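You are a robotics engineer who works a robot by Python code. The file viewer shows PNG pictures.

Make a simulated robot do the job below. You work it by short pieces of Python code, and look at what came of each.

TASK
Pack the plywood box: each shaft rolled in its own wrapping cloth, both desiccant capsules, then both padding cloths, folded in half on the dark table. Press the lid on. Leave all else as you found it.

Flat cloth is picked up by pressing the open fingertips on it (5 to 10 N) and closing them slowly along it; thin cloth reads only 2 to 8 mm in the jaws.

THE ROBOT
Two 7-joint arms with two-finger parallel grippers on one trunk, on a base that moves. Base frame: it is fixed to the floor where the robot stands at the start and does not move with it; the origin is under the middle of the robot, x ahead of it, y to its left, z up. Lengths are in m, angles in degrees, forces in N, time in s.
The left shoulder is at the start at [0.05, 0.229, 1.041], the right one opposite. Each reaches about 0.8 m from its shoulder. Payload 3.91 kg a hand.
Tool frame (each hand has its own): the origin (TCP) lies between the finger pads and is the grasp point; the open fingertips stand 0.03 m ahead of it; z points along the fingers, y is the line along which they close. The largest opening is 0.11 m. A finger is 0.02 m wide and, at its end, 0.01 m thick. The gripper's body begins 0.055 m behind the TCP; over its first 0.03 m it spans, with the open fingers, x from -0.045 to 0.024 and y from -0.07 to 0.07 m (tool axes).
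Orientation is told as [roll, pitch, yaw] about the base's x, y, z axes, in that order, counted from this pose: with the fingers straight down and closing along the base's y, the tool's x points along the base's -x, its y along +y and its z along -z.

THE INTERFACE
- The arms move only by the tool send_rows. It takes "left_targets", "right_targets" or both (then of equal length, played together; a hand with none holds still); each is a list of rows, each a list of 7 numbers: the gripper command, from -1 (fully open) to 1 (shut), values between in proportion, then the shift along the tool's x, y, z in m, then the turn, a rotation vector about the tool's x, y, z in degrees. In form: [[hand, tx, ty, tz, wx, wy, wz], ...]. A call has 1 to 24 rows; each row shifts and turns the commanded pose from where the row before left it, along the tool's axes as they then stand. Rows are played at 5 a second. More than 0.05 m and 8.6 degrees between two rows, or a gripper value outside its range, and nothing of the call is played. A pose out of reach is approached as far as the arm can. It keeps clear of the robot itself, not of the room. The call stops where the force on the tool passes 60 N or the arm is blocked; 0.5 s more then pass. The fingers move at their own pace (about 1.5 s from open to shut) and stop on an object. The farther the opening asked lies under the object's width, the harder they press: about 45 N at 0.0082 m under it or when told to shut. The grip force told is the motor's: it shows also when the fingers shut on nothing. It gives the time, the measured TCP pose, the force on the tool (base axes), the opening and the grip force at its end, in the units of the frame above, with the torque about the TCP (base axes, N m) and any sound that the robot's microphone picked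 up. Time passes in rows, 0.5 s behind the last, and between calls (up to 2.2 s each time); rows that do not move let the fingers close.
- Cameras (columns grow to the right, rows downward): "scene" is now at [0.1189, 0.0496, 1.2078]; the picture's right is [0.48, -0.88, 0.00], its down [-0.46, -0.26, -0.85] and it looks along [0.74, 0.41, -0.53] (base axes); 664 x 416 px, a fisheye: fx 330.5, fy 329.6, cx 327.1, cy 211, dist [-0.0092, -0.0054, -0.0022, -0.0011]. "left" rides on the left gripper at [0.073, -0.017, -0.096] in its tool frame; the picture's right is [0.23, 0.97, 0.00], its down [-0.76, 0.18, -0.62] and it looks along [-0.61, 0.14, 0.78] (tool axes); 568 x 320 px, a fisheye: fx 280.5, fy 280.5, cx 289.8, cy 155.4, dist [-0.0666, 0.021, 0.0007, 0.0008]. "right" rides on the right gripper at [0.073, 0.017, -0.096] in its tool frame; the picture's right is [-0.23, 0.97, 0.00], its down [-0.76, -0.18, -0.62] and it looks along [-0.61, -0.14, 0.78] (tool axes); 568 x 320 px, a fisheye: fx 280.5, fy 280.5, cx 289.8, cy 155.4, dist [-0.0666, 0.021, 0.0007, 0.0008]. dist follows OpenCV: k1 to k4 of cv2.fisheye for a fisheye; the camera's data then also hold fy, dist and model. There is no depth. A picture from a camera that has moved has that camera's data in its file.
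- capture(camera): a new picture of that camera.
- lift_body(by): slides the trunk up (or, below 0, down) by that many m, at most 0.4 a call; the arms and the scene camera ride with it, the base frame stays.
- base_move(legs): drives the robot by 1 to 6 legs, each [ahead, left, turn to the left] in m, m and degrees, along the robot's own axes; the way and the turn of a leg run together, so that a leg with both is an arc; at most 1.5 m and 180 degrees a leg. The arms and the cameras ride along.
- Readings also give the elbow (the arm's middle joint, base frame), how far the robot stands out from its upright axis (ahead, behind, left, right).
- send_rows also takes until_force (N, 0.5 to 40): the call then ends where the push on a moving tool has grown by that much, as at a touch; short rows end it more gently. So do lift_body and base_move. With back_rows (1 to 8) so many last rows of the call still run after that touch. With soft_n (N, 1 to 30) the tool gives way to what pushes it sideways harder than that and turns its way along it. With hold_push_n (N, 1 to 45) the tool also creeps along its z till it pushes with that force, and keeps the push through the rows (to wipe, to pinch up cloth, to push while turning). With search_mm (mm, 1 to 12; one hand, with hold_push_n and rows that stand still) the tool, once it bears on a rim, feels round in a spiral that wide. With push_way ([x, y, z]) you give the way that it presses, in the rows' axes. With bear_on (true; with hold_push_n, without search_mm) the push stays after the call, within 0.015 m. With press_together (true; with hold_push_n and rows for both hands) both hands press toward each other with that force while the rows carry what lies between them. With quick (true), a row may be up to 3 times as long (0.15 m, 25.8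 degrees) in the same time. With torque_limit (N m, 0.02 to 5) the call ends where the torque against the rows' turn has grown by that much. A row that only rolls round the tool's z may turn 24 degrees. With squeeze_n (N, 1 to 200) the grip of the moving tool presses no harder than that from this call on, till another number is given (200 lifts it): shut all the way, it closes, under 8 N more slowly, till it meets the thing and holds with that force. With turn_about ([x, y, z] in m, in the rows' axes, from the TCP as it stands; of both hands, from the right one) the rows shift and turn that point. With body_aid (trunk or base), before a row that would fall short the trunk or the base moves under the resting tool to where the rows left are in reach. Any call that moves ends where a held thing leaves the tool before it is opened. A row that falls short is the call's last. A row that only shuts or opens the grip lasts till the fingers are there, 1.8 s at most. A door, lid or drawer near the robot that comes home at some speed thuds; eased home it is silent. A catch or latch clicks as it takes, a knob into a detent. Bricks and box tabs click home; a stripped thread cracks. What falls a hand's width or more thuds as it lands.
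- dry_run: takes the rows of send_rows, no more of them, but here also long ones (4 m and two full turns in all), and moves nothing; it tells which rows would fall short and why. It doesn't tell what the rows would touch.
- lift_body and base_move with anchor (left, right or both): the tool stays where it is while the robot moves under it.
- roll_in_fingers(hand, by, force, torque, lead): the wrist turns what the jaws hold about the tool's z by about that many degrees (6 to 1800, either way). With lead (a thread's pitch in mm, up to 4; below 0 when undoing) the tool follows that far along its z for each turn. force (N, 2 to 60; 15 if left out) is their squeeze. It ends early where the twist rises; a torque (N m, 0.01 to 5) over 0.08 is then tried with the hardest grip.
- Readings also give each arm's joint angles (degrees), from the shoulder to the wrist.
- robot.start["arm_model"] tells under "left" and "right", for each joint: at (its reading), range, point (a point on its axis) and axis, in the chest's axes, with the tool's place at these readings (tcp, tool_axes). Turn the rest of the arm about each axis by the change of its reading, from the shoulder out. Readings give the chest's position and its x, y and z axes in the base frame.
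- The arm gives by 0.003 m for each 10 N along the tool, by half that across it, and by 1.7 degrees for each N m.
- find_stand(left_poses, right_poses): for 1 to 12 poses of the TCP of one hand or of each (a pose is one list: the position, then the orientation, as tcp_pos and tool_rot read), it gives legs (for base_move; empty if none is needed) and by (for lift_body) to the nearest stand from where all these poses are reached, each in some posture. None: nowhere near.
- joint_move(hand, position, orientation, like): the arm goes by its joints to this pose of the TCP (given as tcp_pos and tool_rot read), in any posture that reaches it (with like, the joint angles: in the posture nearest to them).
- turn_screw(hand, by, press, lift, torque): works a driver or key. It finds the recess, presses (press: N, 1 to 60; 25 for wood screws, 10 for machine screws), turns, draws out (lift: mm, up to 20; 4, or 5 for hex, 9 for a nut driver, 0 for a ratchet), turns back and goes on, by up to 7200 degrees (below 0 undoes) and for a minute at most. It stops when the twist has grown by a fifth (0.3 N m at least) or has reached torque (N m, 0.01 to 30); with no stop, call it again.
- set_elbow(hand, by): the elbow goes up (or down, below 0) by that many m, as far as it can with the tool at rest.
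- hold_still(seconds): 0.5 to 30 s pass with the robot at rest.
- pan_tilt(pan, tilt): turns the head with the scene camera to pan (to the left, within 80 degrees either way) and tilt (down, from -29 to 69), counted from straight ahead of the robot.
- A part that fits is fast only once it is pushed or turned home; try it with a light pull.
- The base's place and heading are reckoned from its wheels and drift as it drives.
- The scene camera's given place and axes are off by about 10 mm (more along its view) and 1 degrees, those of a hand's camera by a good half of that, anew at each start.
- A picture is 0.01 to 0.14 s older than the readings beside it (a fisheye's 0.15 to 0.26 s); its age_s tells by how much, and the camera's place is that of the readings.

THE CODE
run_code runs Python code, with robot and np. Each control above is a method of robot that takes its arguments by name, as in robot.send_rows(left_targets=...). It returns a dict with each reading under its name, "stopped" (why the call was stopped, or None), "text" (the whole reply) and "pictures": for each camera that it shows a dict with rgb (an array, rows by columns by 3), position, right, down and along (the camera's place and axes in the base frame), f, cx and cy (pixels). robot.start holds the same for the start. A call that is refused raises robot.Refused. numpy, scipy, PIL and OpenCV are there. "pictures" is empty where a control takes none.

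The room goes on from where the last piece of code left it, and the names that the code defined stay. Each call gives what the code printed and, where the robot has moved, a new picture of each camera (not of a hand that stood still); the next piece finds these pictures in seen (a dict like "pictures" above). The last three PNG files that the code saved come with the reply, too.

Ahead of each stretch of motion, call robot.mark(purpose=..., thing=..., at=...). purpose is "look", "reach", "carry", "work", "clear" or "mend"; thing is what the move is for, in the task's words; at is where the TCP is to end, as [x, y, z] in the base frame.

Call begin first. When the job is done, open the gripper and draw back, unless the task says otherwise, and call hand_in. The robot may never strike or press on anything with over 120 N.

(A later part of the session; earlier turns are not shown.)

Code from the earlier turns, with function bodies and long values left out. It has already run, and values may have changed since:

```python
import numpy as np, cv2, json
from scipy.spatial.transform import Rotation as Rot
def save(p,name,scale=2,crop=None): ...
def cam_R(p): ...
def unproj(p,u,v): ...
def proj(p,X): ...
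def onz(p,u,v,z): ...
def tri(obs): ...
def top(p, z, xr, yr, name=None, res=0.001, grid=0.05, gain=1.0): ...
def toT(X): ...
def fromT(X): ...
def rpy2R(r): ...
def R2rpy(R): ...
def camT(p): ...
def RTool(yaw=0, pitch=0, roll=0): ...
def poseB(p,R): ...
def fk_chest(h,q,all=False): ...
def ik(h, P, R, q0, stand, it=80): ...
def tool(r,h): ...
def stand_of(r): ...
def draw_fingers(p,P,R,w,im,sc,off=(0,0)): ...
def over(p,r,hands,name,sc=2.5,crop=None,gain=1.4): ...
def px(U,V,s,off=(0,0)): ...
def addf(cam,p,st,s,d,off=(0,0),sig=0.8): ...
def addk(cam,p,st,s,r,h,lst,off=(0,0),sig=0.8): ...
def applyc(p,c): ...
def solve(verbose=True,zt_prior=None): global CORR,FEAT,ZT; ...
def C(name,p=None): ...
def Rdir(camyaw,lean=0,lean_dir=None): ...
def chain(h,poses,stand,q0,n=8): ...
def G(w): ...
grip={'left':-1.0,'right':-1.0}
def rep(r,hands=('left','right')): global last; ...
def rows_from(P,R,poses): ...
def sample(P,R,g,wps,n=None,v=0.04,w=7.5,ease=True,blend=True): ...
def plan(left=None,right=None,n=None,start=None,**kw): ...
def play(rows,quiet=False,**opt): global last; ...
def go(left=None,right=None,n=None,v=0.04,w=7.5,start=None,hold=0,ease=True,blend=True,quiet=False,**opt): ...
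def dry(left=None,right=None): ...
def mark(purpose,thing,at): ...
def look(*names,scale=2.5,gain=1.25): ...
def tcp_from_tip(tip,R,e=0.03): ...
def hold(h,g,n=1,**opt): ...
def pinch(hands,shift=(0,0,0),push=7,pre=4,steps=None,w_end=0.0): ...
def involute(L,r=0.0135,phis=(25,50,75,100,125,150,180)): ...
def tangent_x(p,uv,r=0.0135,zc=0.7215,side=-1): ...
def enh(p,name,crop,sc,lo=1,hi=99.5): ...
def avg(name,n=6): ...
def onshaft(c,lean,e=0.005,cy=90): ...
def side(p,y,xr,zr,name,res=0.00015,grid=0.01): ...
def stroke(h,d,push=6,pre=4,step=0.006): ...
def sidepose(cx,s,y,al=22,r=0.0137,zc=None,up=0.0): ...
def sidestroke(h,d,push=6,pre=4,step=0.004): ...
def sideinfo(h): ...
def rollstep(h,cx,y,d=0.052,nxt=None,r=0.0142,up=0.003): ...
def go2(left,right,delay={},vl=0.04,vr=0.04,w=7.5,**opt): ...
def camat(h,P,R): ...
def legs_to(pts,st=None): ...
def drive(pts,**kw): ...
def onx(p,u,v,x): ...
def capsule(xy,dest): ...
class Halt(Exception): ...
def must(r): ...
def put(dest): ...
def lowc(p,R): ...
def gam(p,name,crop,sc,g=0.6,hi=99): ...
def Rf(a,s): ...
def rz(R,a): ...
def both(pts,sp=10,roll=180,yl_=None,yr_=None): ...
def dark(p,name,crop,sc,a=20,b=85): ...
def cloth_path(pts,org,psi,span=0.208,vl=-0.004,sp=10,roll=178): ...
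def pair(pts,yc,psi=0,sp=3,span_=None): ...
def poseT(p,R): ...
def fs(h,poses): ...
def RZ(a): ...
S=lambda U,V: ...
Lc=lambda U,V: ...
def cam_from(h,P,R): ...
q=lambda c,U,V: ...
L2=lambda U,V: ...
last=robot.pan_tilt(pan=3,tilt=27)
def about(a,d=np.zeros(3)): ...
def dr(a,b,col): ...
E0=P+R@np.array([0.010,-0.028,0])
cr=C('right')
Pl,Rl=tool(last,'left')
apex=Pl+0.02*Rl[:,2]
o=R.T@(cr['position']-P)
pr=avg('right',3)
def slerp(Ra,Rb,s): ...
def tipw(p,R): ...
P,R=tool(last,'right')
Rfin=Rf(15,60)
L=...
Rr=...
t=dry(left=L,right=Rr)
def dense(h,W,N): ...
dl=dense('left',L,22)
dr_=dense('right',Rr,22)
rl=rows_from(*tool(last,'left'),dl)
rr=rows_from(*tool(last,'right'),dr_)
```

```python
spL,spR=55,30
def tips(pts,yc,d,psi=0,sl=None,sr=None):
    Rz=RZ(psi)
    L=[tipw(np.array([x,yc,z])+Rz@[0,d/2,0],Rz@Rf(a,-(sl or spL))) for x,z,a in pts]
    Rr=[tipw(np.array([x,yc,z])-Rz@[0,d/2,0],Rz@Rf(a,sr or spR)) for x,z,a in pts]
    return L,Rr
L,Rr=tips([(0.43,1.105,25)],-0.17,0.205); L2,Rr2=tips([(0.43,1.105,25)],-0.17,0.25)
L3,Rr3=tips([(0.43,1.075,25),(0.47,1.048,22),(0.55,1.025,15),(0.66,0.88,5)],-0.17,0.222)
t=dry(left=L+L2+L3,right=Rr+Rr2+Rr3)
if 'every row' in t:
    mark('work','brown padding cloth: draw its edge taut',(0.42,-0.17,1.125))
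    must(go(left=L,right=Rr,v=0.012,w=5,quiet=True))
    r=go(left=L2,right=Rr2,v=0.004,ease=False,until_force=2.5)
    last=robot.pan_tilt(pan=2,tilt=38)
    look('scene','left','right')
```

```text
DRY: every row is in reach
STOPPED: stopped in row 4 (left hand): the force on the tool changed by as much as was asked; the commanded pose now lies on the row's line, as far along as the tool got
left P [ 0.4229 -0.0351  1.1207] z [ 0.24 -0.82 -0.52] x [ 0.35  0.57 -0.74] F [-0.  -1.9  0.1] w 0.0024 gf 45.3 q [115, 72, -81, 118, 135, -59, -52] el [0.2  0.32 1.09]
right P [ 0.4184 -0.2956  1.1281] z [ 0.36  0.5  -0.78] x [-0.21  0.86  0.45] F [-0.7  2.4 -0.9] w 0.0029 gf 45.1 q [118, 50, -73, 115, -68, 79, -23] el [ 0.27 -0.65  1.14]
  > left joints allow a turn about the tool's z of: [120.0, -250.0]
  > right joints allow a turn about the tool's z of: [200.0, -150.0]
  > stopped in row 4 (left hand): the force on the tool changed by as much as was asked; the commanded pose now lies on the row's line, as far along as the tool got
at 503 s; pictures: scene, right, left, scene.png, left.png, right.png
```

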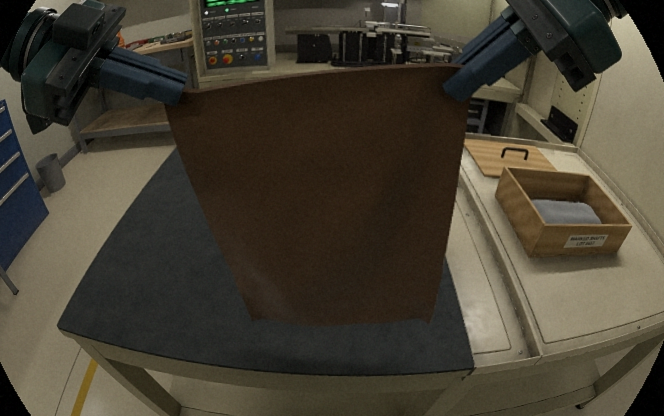

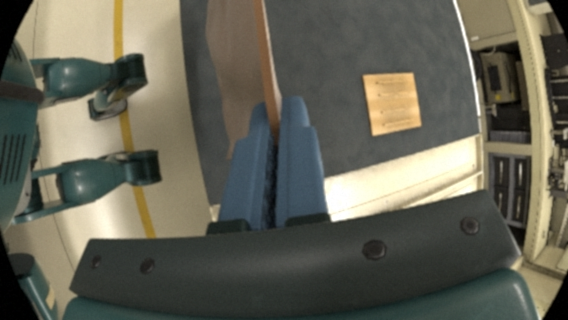

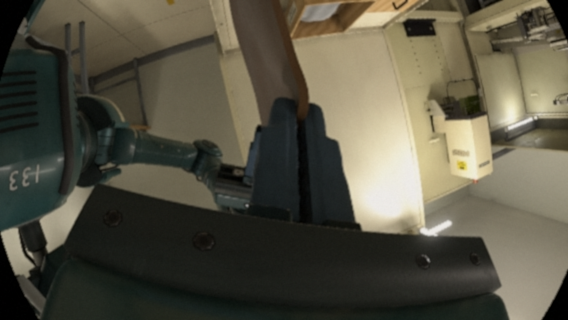

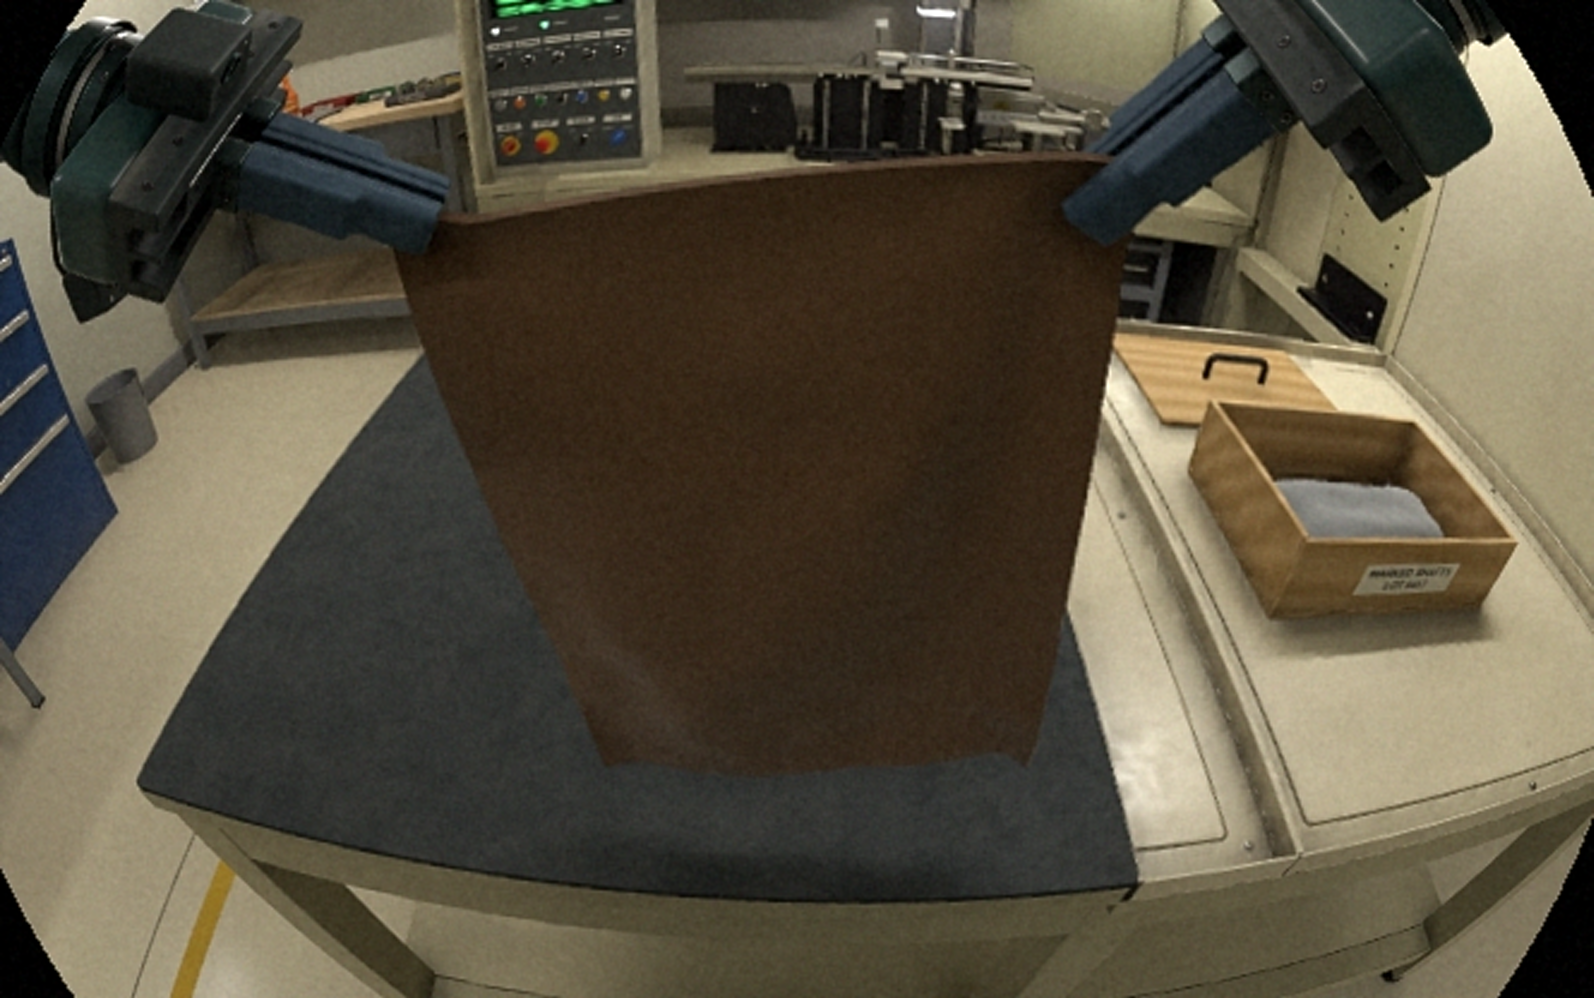

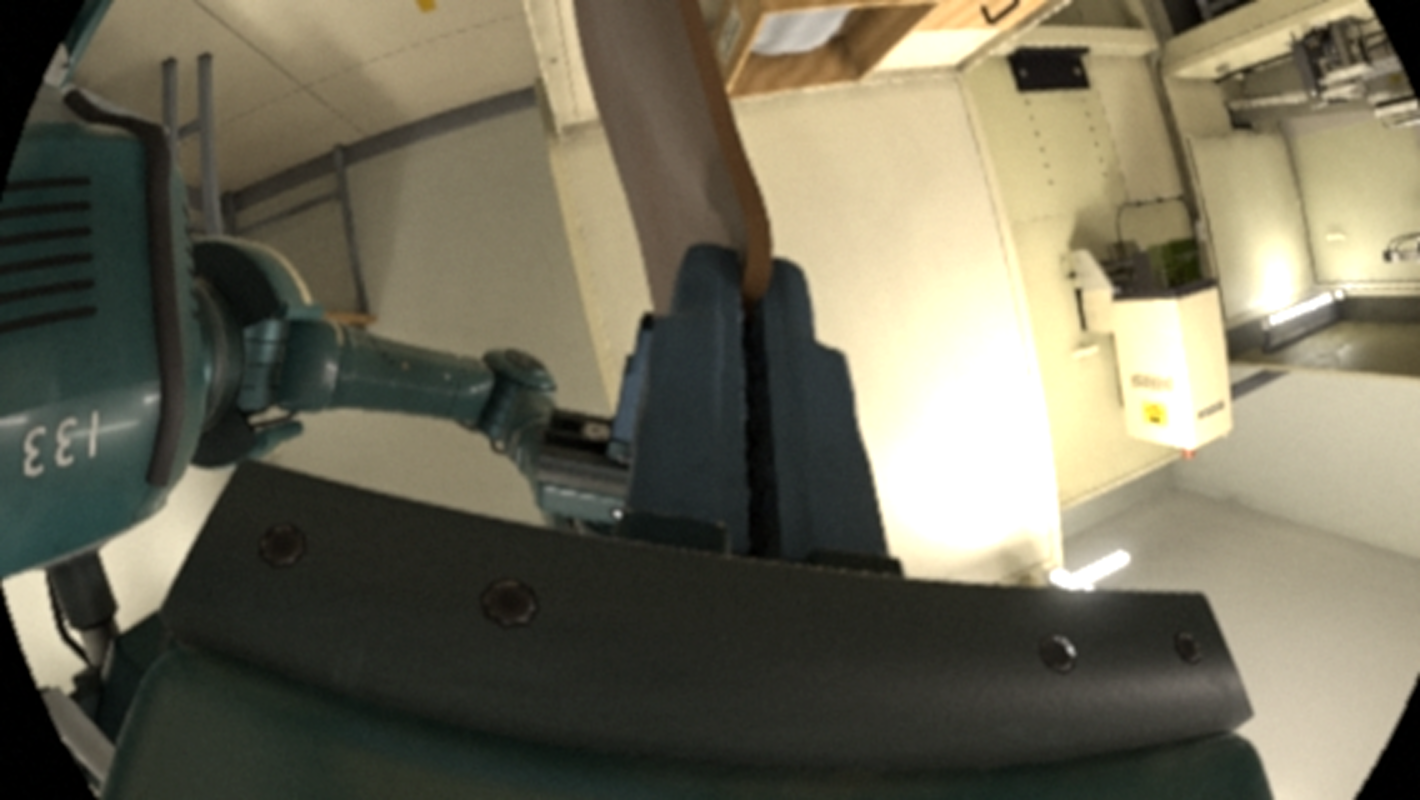

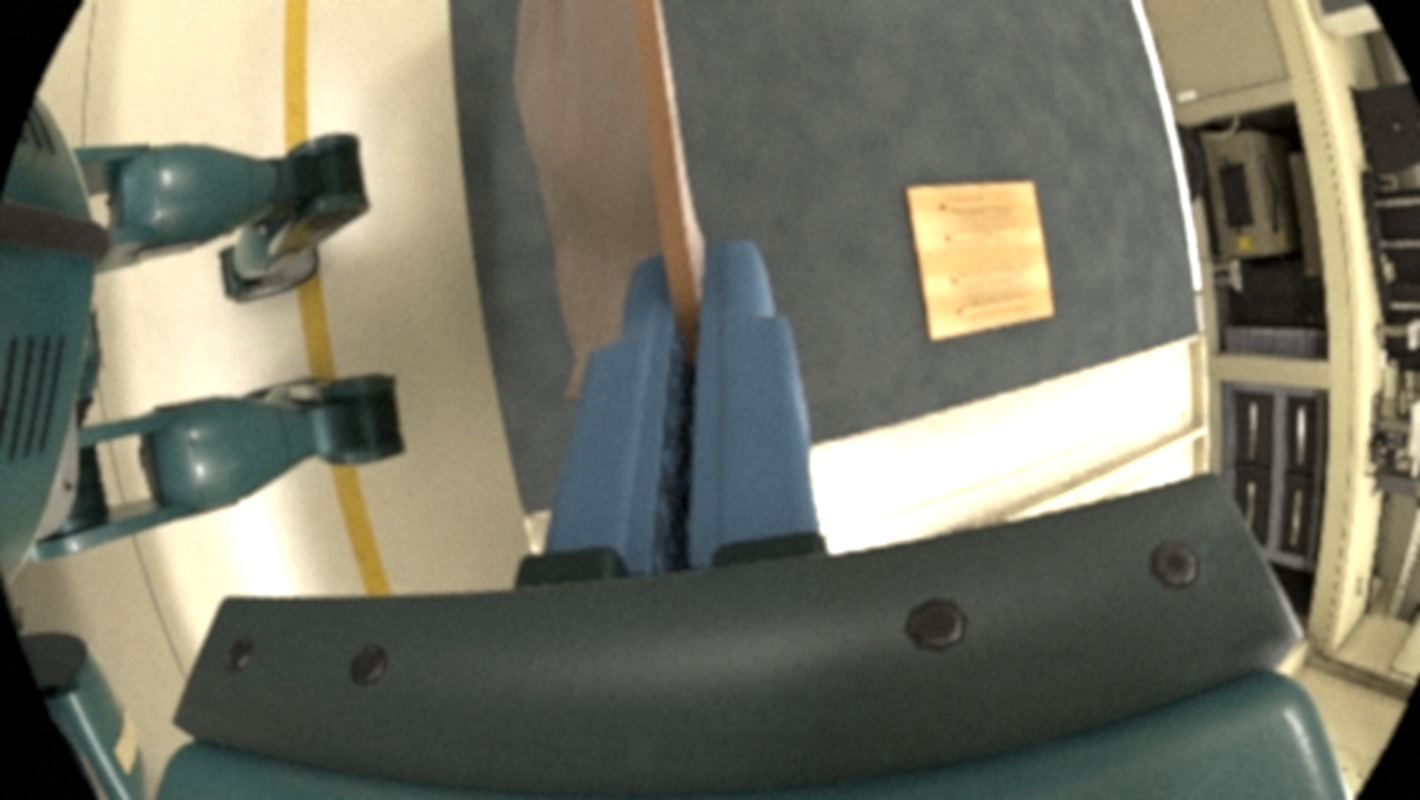

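```python
ps=avg('scene',5); pr=avg('right',3); cs=C('scene'); cr=C('right')
print('br',tri([(cs,*px(1028,767,2.4)),(cr,*px(572,397,2.5))]))
for nm,(U,V) in dict(tl=(445,217),tm=(780,175),tr=(1105,155),le=(398,255),re=(1122,240),bl=(608,765),bm=(780,778)).items(): print(nm,[onx(cs,*px(U,V,2.4),x).round(3) for x in (0.425,0.44)])
for h in ('left','right'):
    P,R=tool(last,h); print(h,(P+0.03*R[:,2]).round(4))
```

```text
br (array([ 0.4271, -0.3308,  0.7792]), [array([0.8, 0.3]), array([ 0.2, -0.8])])
tl [array([ 0.425, -0.065,  1.105]), array([ 0.44 , -0.058,  1.101])]
tm [array([ 0.425, -0.182,  1.113]), array([ 0.44 , -0.182,  1.11 ])]
tr [array([ 0.425, -0.29 ,  1.127]), array([ 0.44 , -0.296,  1.124])]
le [array([ 0.425, -0.043,  1.092]), array([ 0.44 , -0.035,  1.088])]
re [array([ 0.425, -0.301,  1.097]), array([ 0.44 , -0.307,  1.093])]
bl [array([ 0.425, -0.079,  0.784]), array([ 0.44 , -0.073,  0.76 ])]
bm [array([ 0.425, -0.181,  0.777]), array([ 0.44 , -0.18 ,  0.753])]
left [ 0.4303 -0.0598  1.1052]
right [ 0.4294 -0.2805  1.1046]
at 503 s; pictures: none, as the robot has not moved
```

```python
def tips2(pts,yl=-0.06,d=0.2185,psi=0,sl=55,sr=30,off=0.018):
    Rz=RZ(psi); L=[];Rr=[]
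    for x,z,a in pts:
        z0=Rz@np.array([np.sin(np.radians(a)),0,-np.cos(np.radians(a))])
        p=np.array([x,yl,z]); L.append(tipw(p,Rz@Rf(a,-sl))); Rr.append(tipw(p-Rz@[0,d,0]+off*z0,Rz@Rf(a,sr)))
    return L,Rr
L,Rr=tips2([(0.428,1.068,22),(0.46,1.04,18),(0.525,1.015,12)])
L2,Rr2=tips2([(0.585,0.955,8),(0.645,0.885,5)])
t=dry(left=L+L2,right=Rr+Rr2)
if 'every row' in t:
    mark('work','brown padding cloth: lay its lower half on the dark table',(0.52,-0.17,1.03))
    must(play({'left':rows_from(*tool(last,'left'),dense('left',L,11)),'right':rows_from(*tool(last,'right'),dense('right',Rr,11))}))
    look('scene','right')
```

```text
DRY: every row is in reach
left P [ 0.5218 -0.0343  1.0321] z [ 0.12 -0.82 -0.56] x [ 0.17  0.58 -0.8 ] F [ 0.2 -0.5 -0.1] w 0.0024 gf 45.4 q [102, 60, -87, 98, 137, -61, -62] el [0.26 0.29 1.07]
right P [ 0.5236 -0.2941  1.0227] z [ 0.19  0.5  -0.85] x [-0.1   0.87  0.49] F [-0.6  0.7 -0.7] w 0.0029 gf 44.7 q [103, 42, -81, 98, -71, 75, -36] el [ 0.32 -0.62  1.09]
  > left joints allow a turn about the tool's z of: [120.0, -250.0]
  > right joints allow a turn about the tool's z of: [240.0, -140.0]
at 507 s; pictures: scene, right, left, scene.png, right.png
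```

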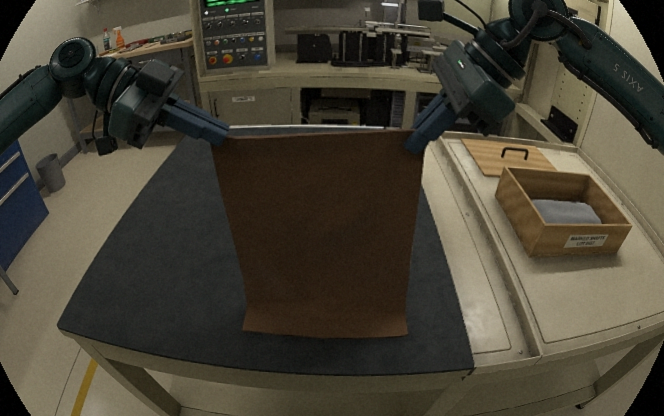

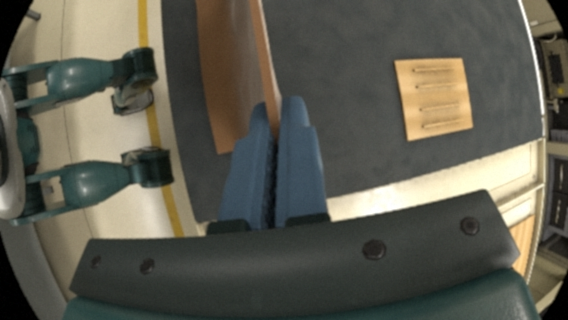

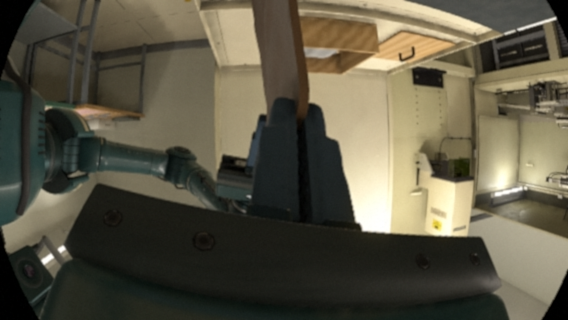

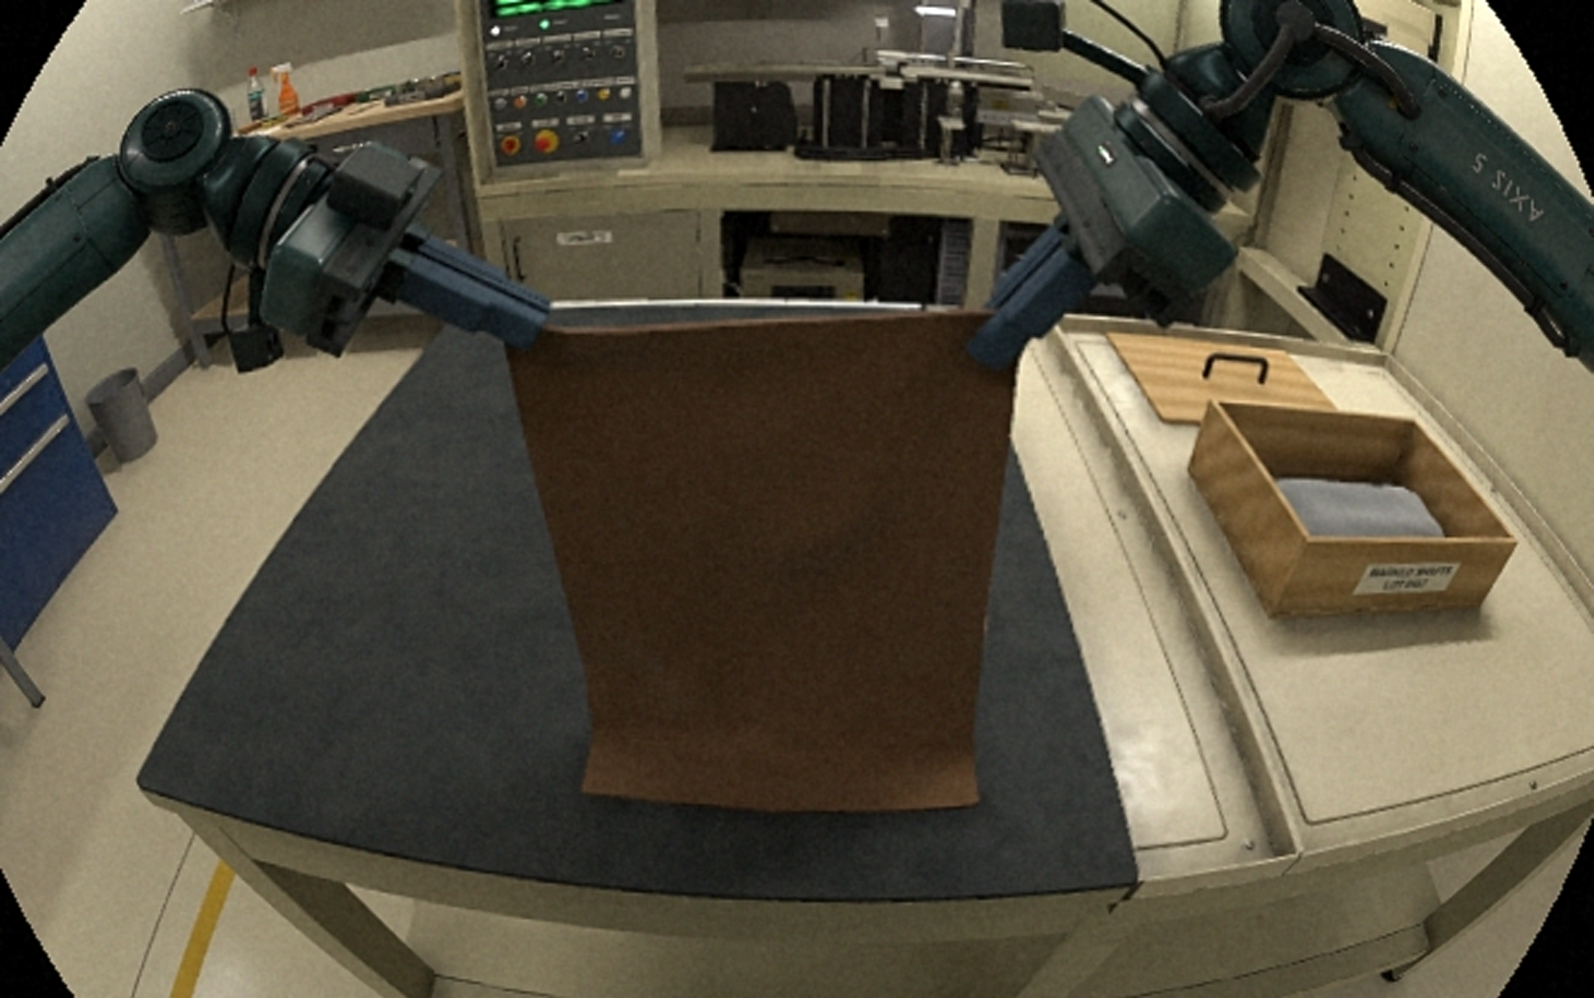

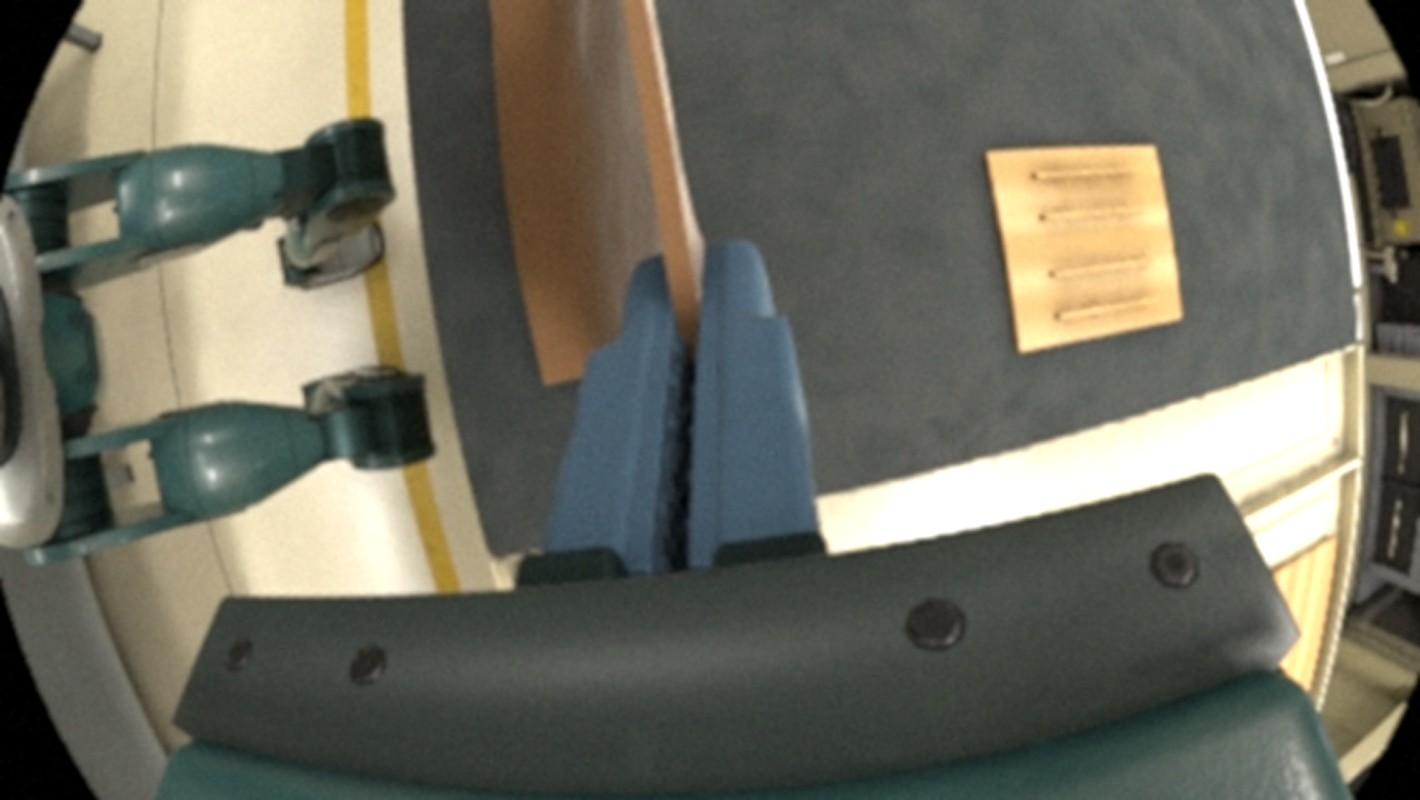

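```python
ps=avg('scene',4); cs=C('scene'); cr=C('right')
a=onz(cs,*px(583,792,2.4),0.713); b=onz(cs,*px(979,803,2.4),0.713); b2=onz(cr,*px(543,385,2.5),0.712); print(a.round(3),b.round(3),b2.round(3))
psi=np.degrees(np.arctan2(b[0]-a[0],a[1]-b[1])); print(psi,np.linalg.norm(a-b))
Rz=RZ(psi); uu,vv=Rz[:,0],Rz[:,1]
L=[];Rr=[]
for u,z,ln,sl in ((0.13,0.955,8,55),(0.185,0.875,6,53),(0.125,0.845,14,50),(0.055,0.79,24,47),(0.008,0.739,32,45)):
    p=a+u*uu-0.017*vv; l,r=tips2([(p[0],z,ln)],yl=p[1],d=0.2175-(55-sl)*0.0001,psi=psi,sl=sl,sr=30); L+=l; Rr+=r
Rr[-1]=tipw(np.r_[(a+0.025*uu-(0.017+0.2165)*vv)[:2],0.731],Rz@Rf(32,30))
print([ (w[0]+0.03*w[1][:,2]).round(3) for w in L+Rr])
t=dry(left=L,right=Rr)
if 'every row' in t:
    mark('work','brown padding cloth: fold it in half',(L[-1][0]+Rr[-1][0])/2)
    rl=rows_from(*tool(last,'left'),dense('left',L,22)); rr=rows_from(*tool(last,'right'),dense('right',Rr,22))
    must(play({'left':rl,'right':rr}))
    look('scene','left','right')
```

```text
[ 0.446 -0.046  0.713] [ 0.442 -0.313  0.713] [ 0.441 -0.316  0.712]
-0.8617406672708526 0.26786441650149234
[array([ 0.576, -0.065,  0.955]), array([ 0.631, -0.065,  0.875]), array([ 0.571, -0.064,  0.845]), array([ 0.501, -0.063,  0.79 ]), array([ 0.454, -0.063,  0.739]), array([ 0.575, -0.282,  0.937]), array([ 0.63 , -0.283,  0.857]), array([ 0.572, -0.282,  0.828]), array([ 0.505, -0.28 ,  0.774]), array([ 0.468, -0.279,  0.731])]
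DRY: every row is in reach
left P [ 0.4427 -0.0406  0.7567] z [ 0.37 -0.71 -0.6 ] x [ 0.39  0.7  -0.6 ] F [ 0.5 -1.4  0.1] w 0.0024 gf 45.4 q [78, 68, -112, 121, 80, -12, -56] el [0.22 0.32 1.  ]
right P [ 0.4523 -0.294   0.7536] z [ 0.46  0.5  -0.74] x [-0.25  0.87  0.43] F [-0.3  0.9 -0.4] w 0.0026 gf 44.9 q [68, 54, -96, 125, -141, 42, -11] el [ 0.26 -0.66  0.96]
  > left joints allow a turn about the tool's z of: [280.0, -230.0]
  > right joints allow a turn about the tool's z of: [250.0, -200.0]
at 512 s; pictures: scene, right, left, scene.png, left.png, right.png
```

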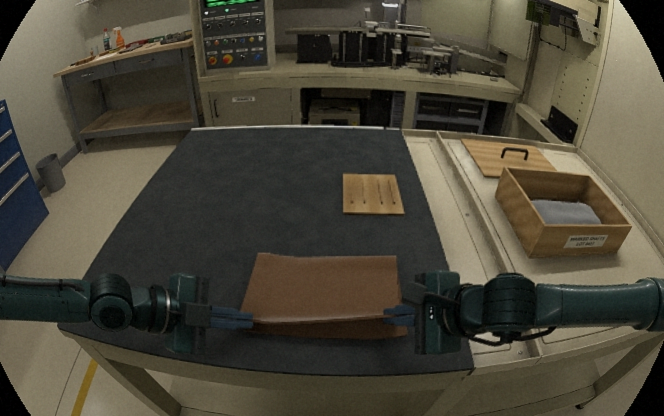

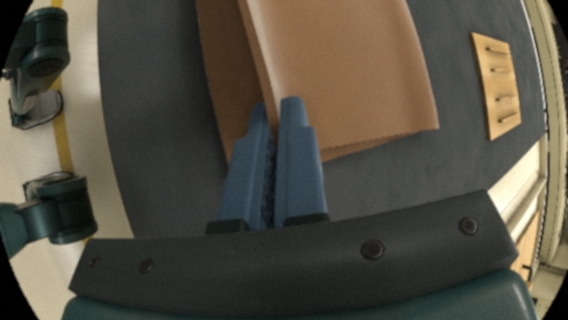

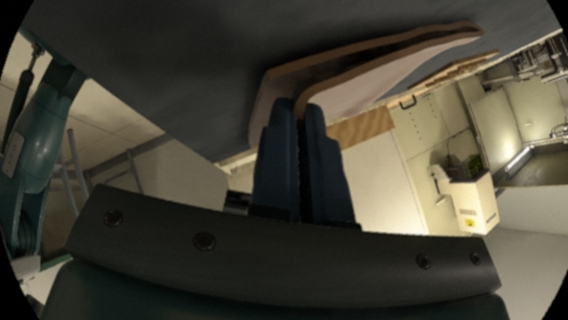

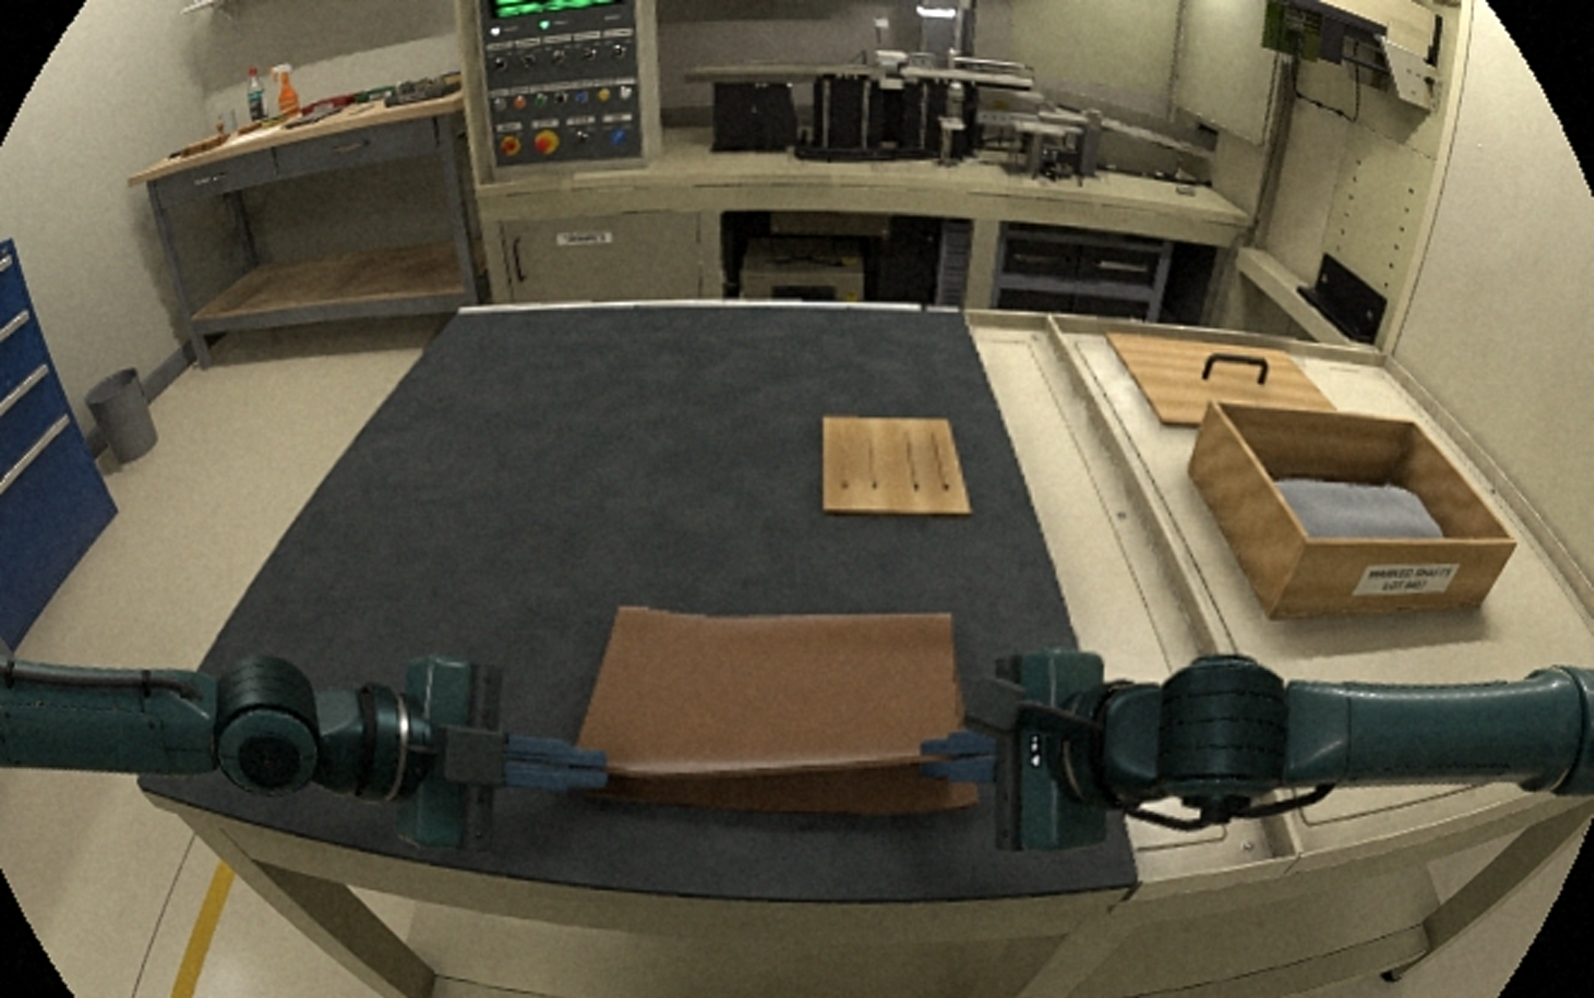

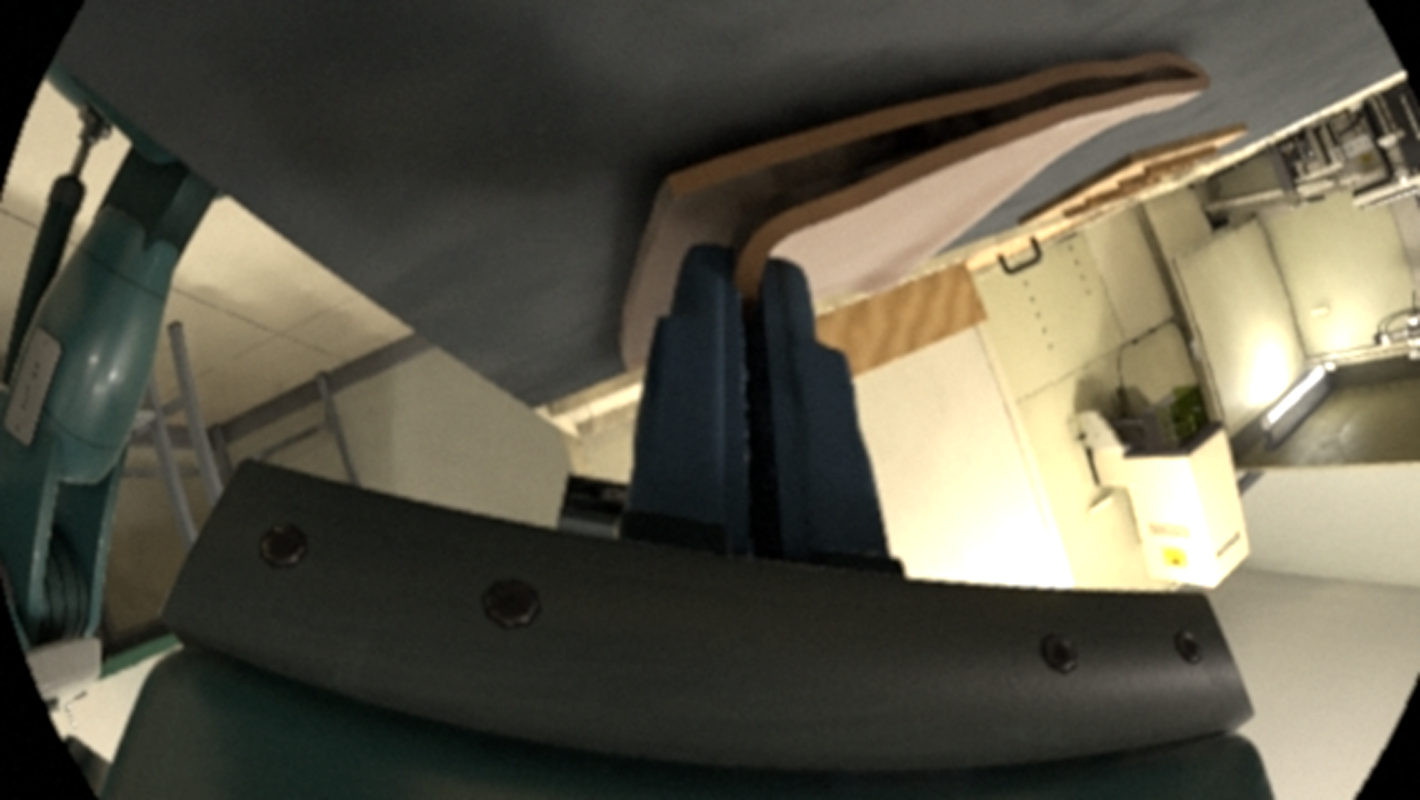

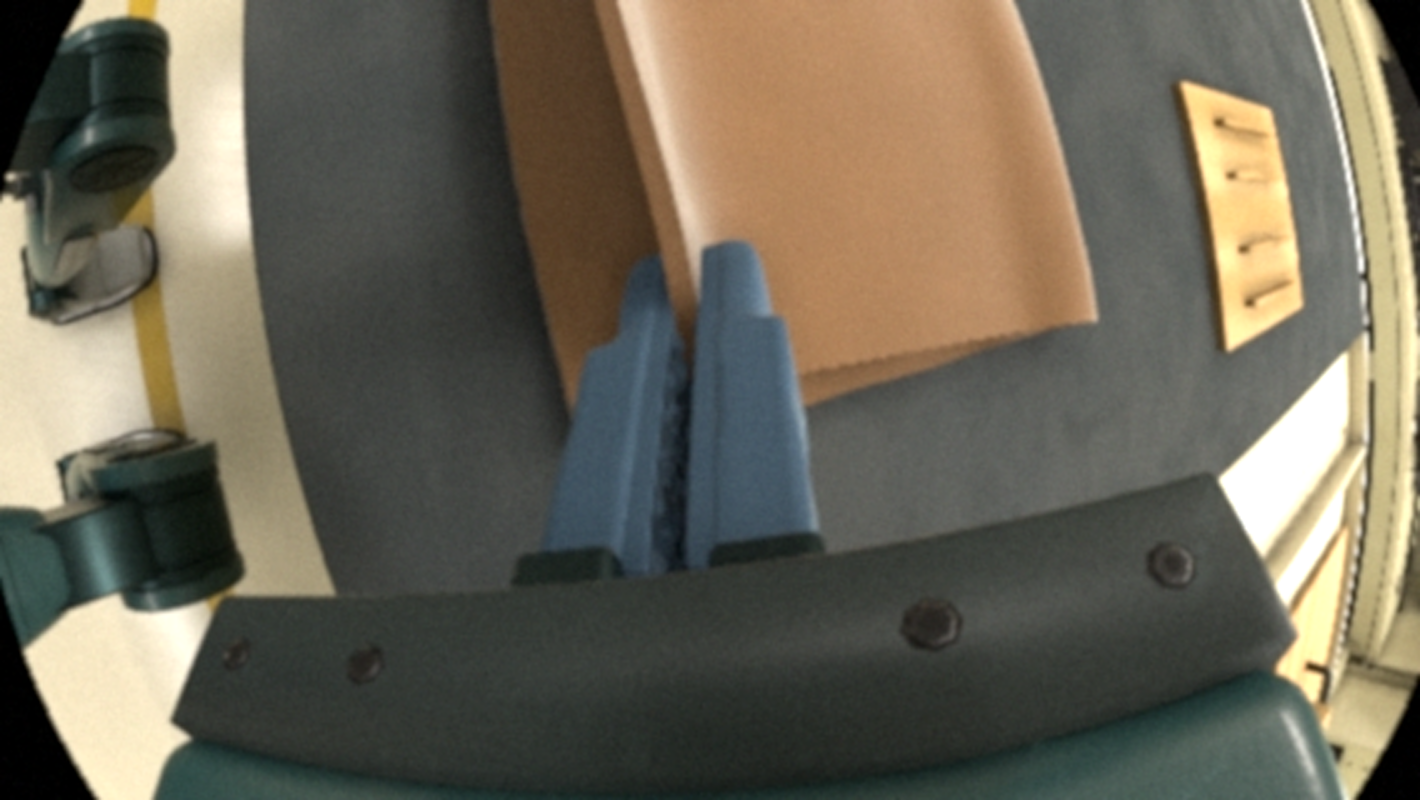

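```python
cs=C('scene'); cl=C('left'); cr=C('right')
nl,res=tri([(cs,*px(620,608,2.4)),(cl,*px(1206,80,2.5))]); print(nl.round(3),res)
nr=onz(cr,*px(1096,321,2.5),0.72); print(nr.round(3),onz(cs,*px(951,615,2.4),0.722).round(3))
pL=nl-0.028*vv-0.013*uu; pR=nr+0.028*vv-0.011*uu
RLp=Rz@Rf(-1,-3); RRp=Rz@Rf(-1,3)
P,R=tool(last,'left'); Pr,Rr_=tool(last,'right')
L=[(P+0.028*vv+[0,0,0.006],R,G(0.02)),(P+0.045*vv+0.03*uu+[0,0,0.04],Rz@Rf(26,-38),G(0.034)),(P+0.02*vv+0.12*uu+[0,0,0.06],Rz@Rf(10,-16),None),(np.array([pL[0],pL[1],0.785]),RLp,None)]
Rr=[(Pr-0.032*vv+[0,0,0.008],Rr_,G(0.02)),(Pr-0.05*vv+0.02*uu+[0,0,0.04],Rz@Rf(26,26),G(0.034)),(Pr-0.02*vv+0.11*uu+[0,0,0.06],Rz@Rf(10,12),None),(np.array([pR[0],pR[1],0.785]),RRp,None)]
t=dry(left=L+[([pL[0],pL[1],0.745],RLp,None)],right=Rr+[([pR[0],pR[1],0.74],RRp,None)])
if 'every row' in t:
    mark('clear','brown padding cloth',(0.45,-0.17,0.79))
    must(hold(['left','right'],G(0.02),2,quiet=True))
    mark('reach','folded brown padding cloth: both ends of its fold',((pL[0]+pR[0])/2,(pL[1]+pR[1])/2,0.785))
    must(go(left=L,right=Rr,v=0.025,w=7))
    ps=avg('scene',4); look('left','right')
    top(C('scene'),0.717,(0.38,0.70),(-0.37,0.01),'t.png',res=0.0004,grid=0.02,gain=1.8)
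```

```text
[ 0.616 -0.047  0.724] [array([0.4, 0.5]), array([1.3, 0.4])]
[ 0.614 -0.314  0.72 ] [ 0.615 -0.314  0.722]
DRY: every row is in reach
left P [ 0.6023 -0.0742  0.7849] z [-0.02 -0.05 -1.  ] x [ 0.02  1.   -0.05] F [ 0.1 -0.   0.1] w 0.0341 gf 0.0 q [96, 20, -113, 67, 107, -72, -47] el [0.39 0.12 1.06]
right P [ 0.6019 -0.2868  0.7855] z [-0.01  0.05 -1.  ] x [0.02 1.   0.05] F [-0.7  0.6  0. ] w 0.0331 gf 0.0 q [88, 17, -99, 64, -85, 79, -44] el [ 0.38 -0.5   1.02]
  > left joints allow a turn about the tool's z of: [120.0, -230.0]
  > right joints allow a turn about the tool's z of: [220.0, -120.0]
at 515 s; pictures: scene, right, left, left.png, right.png, t.png
```

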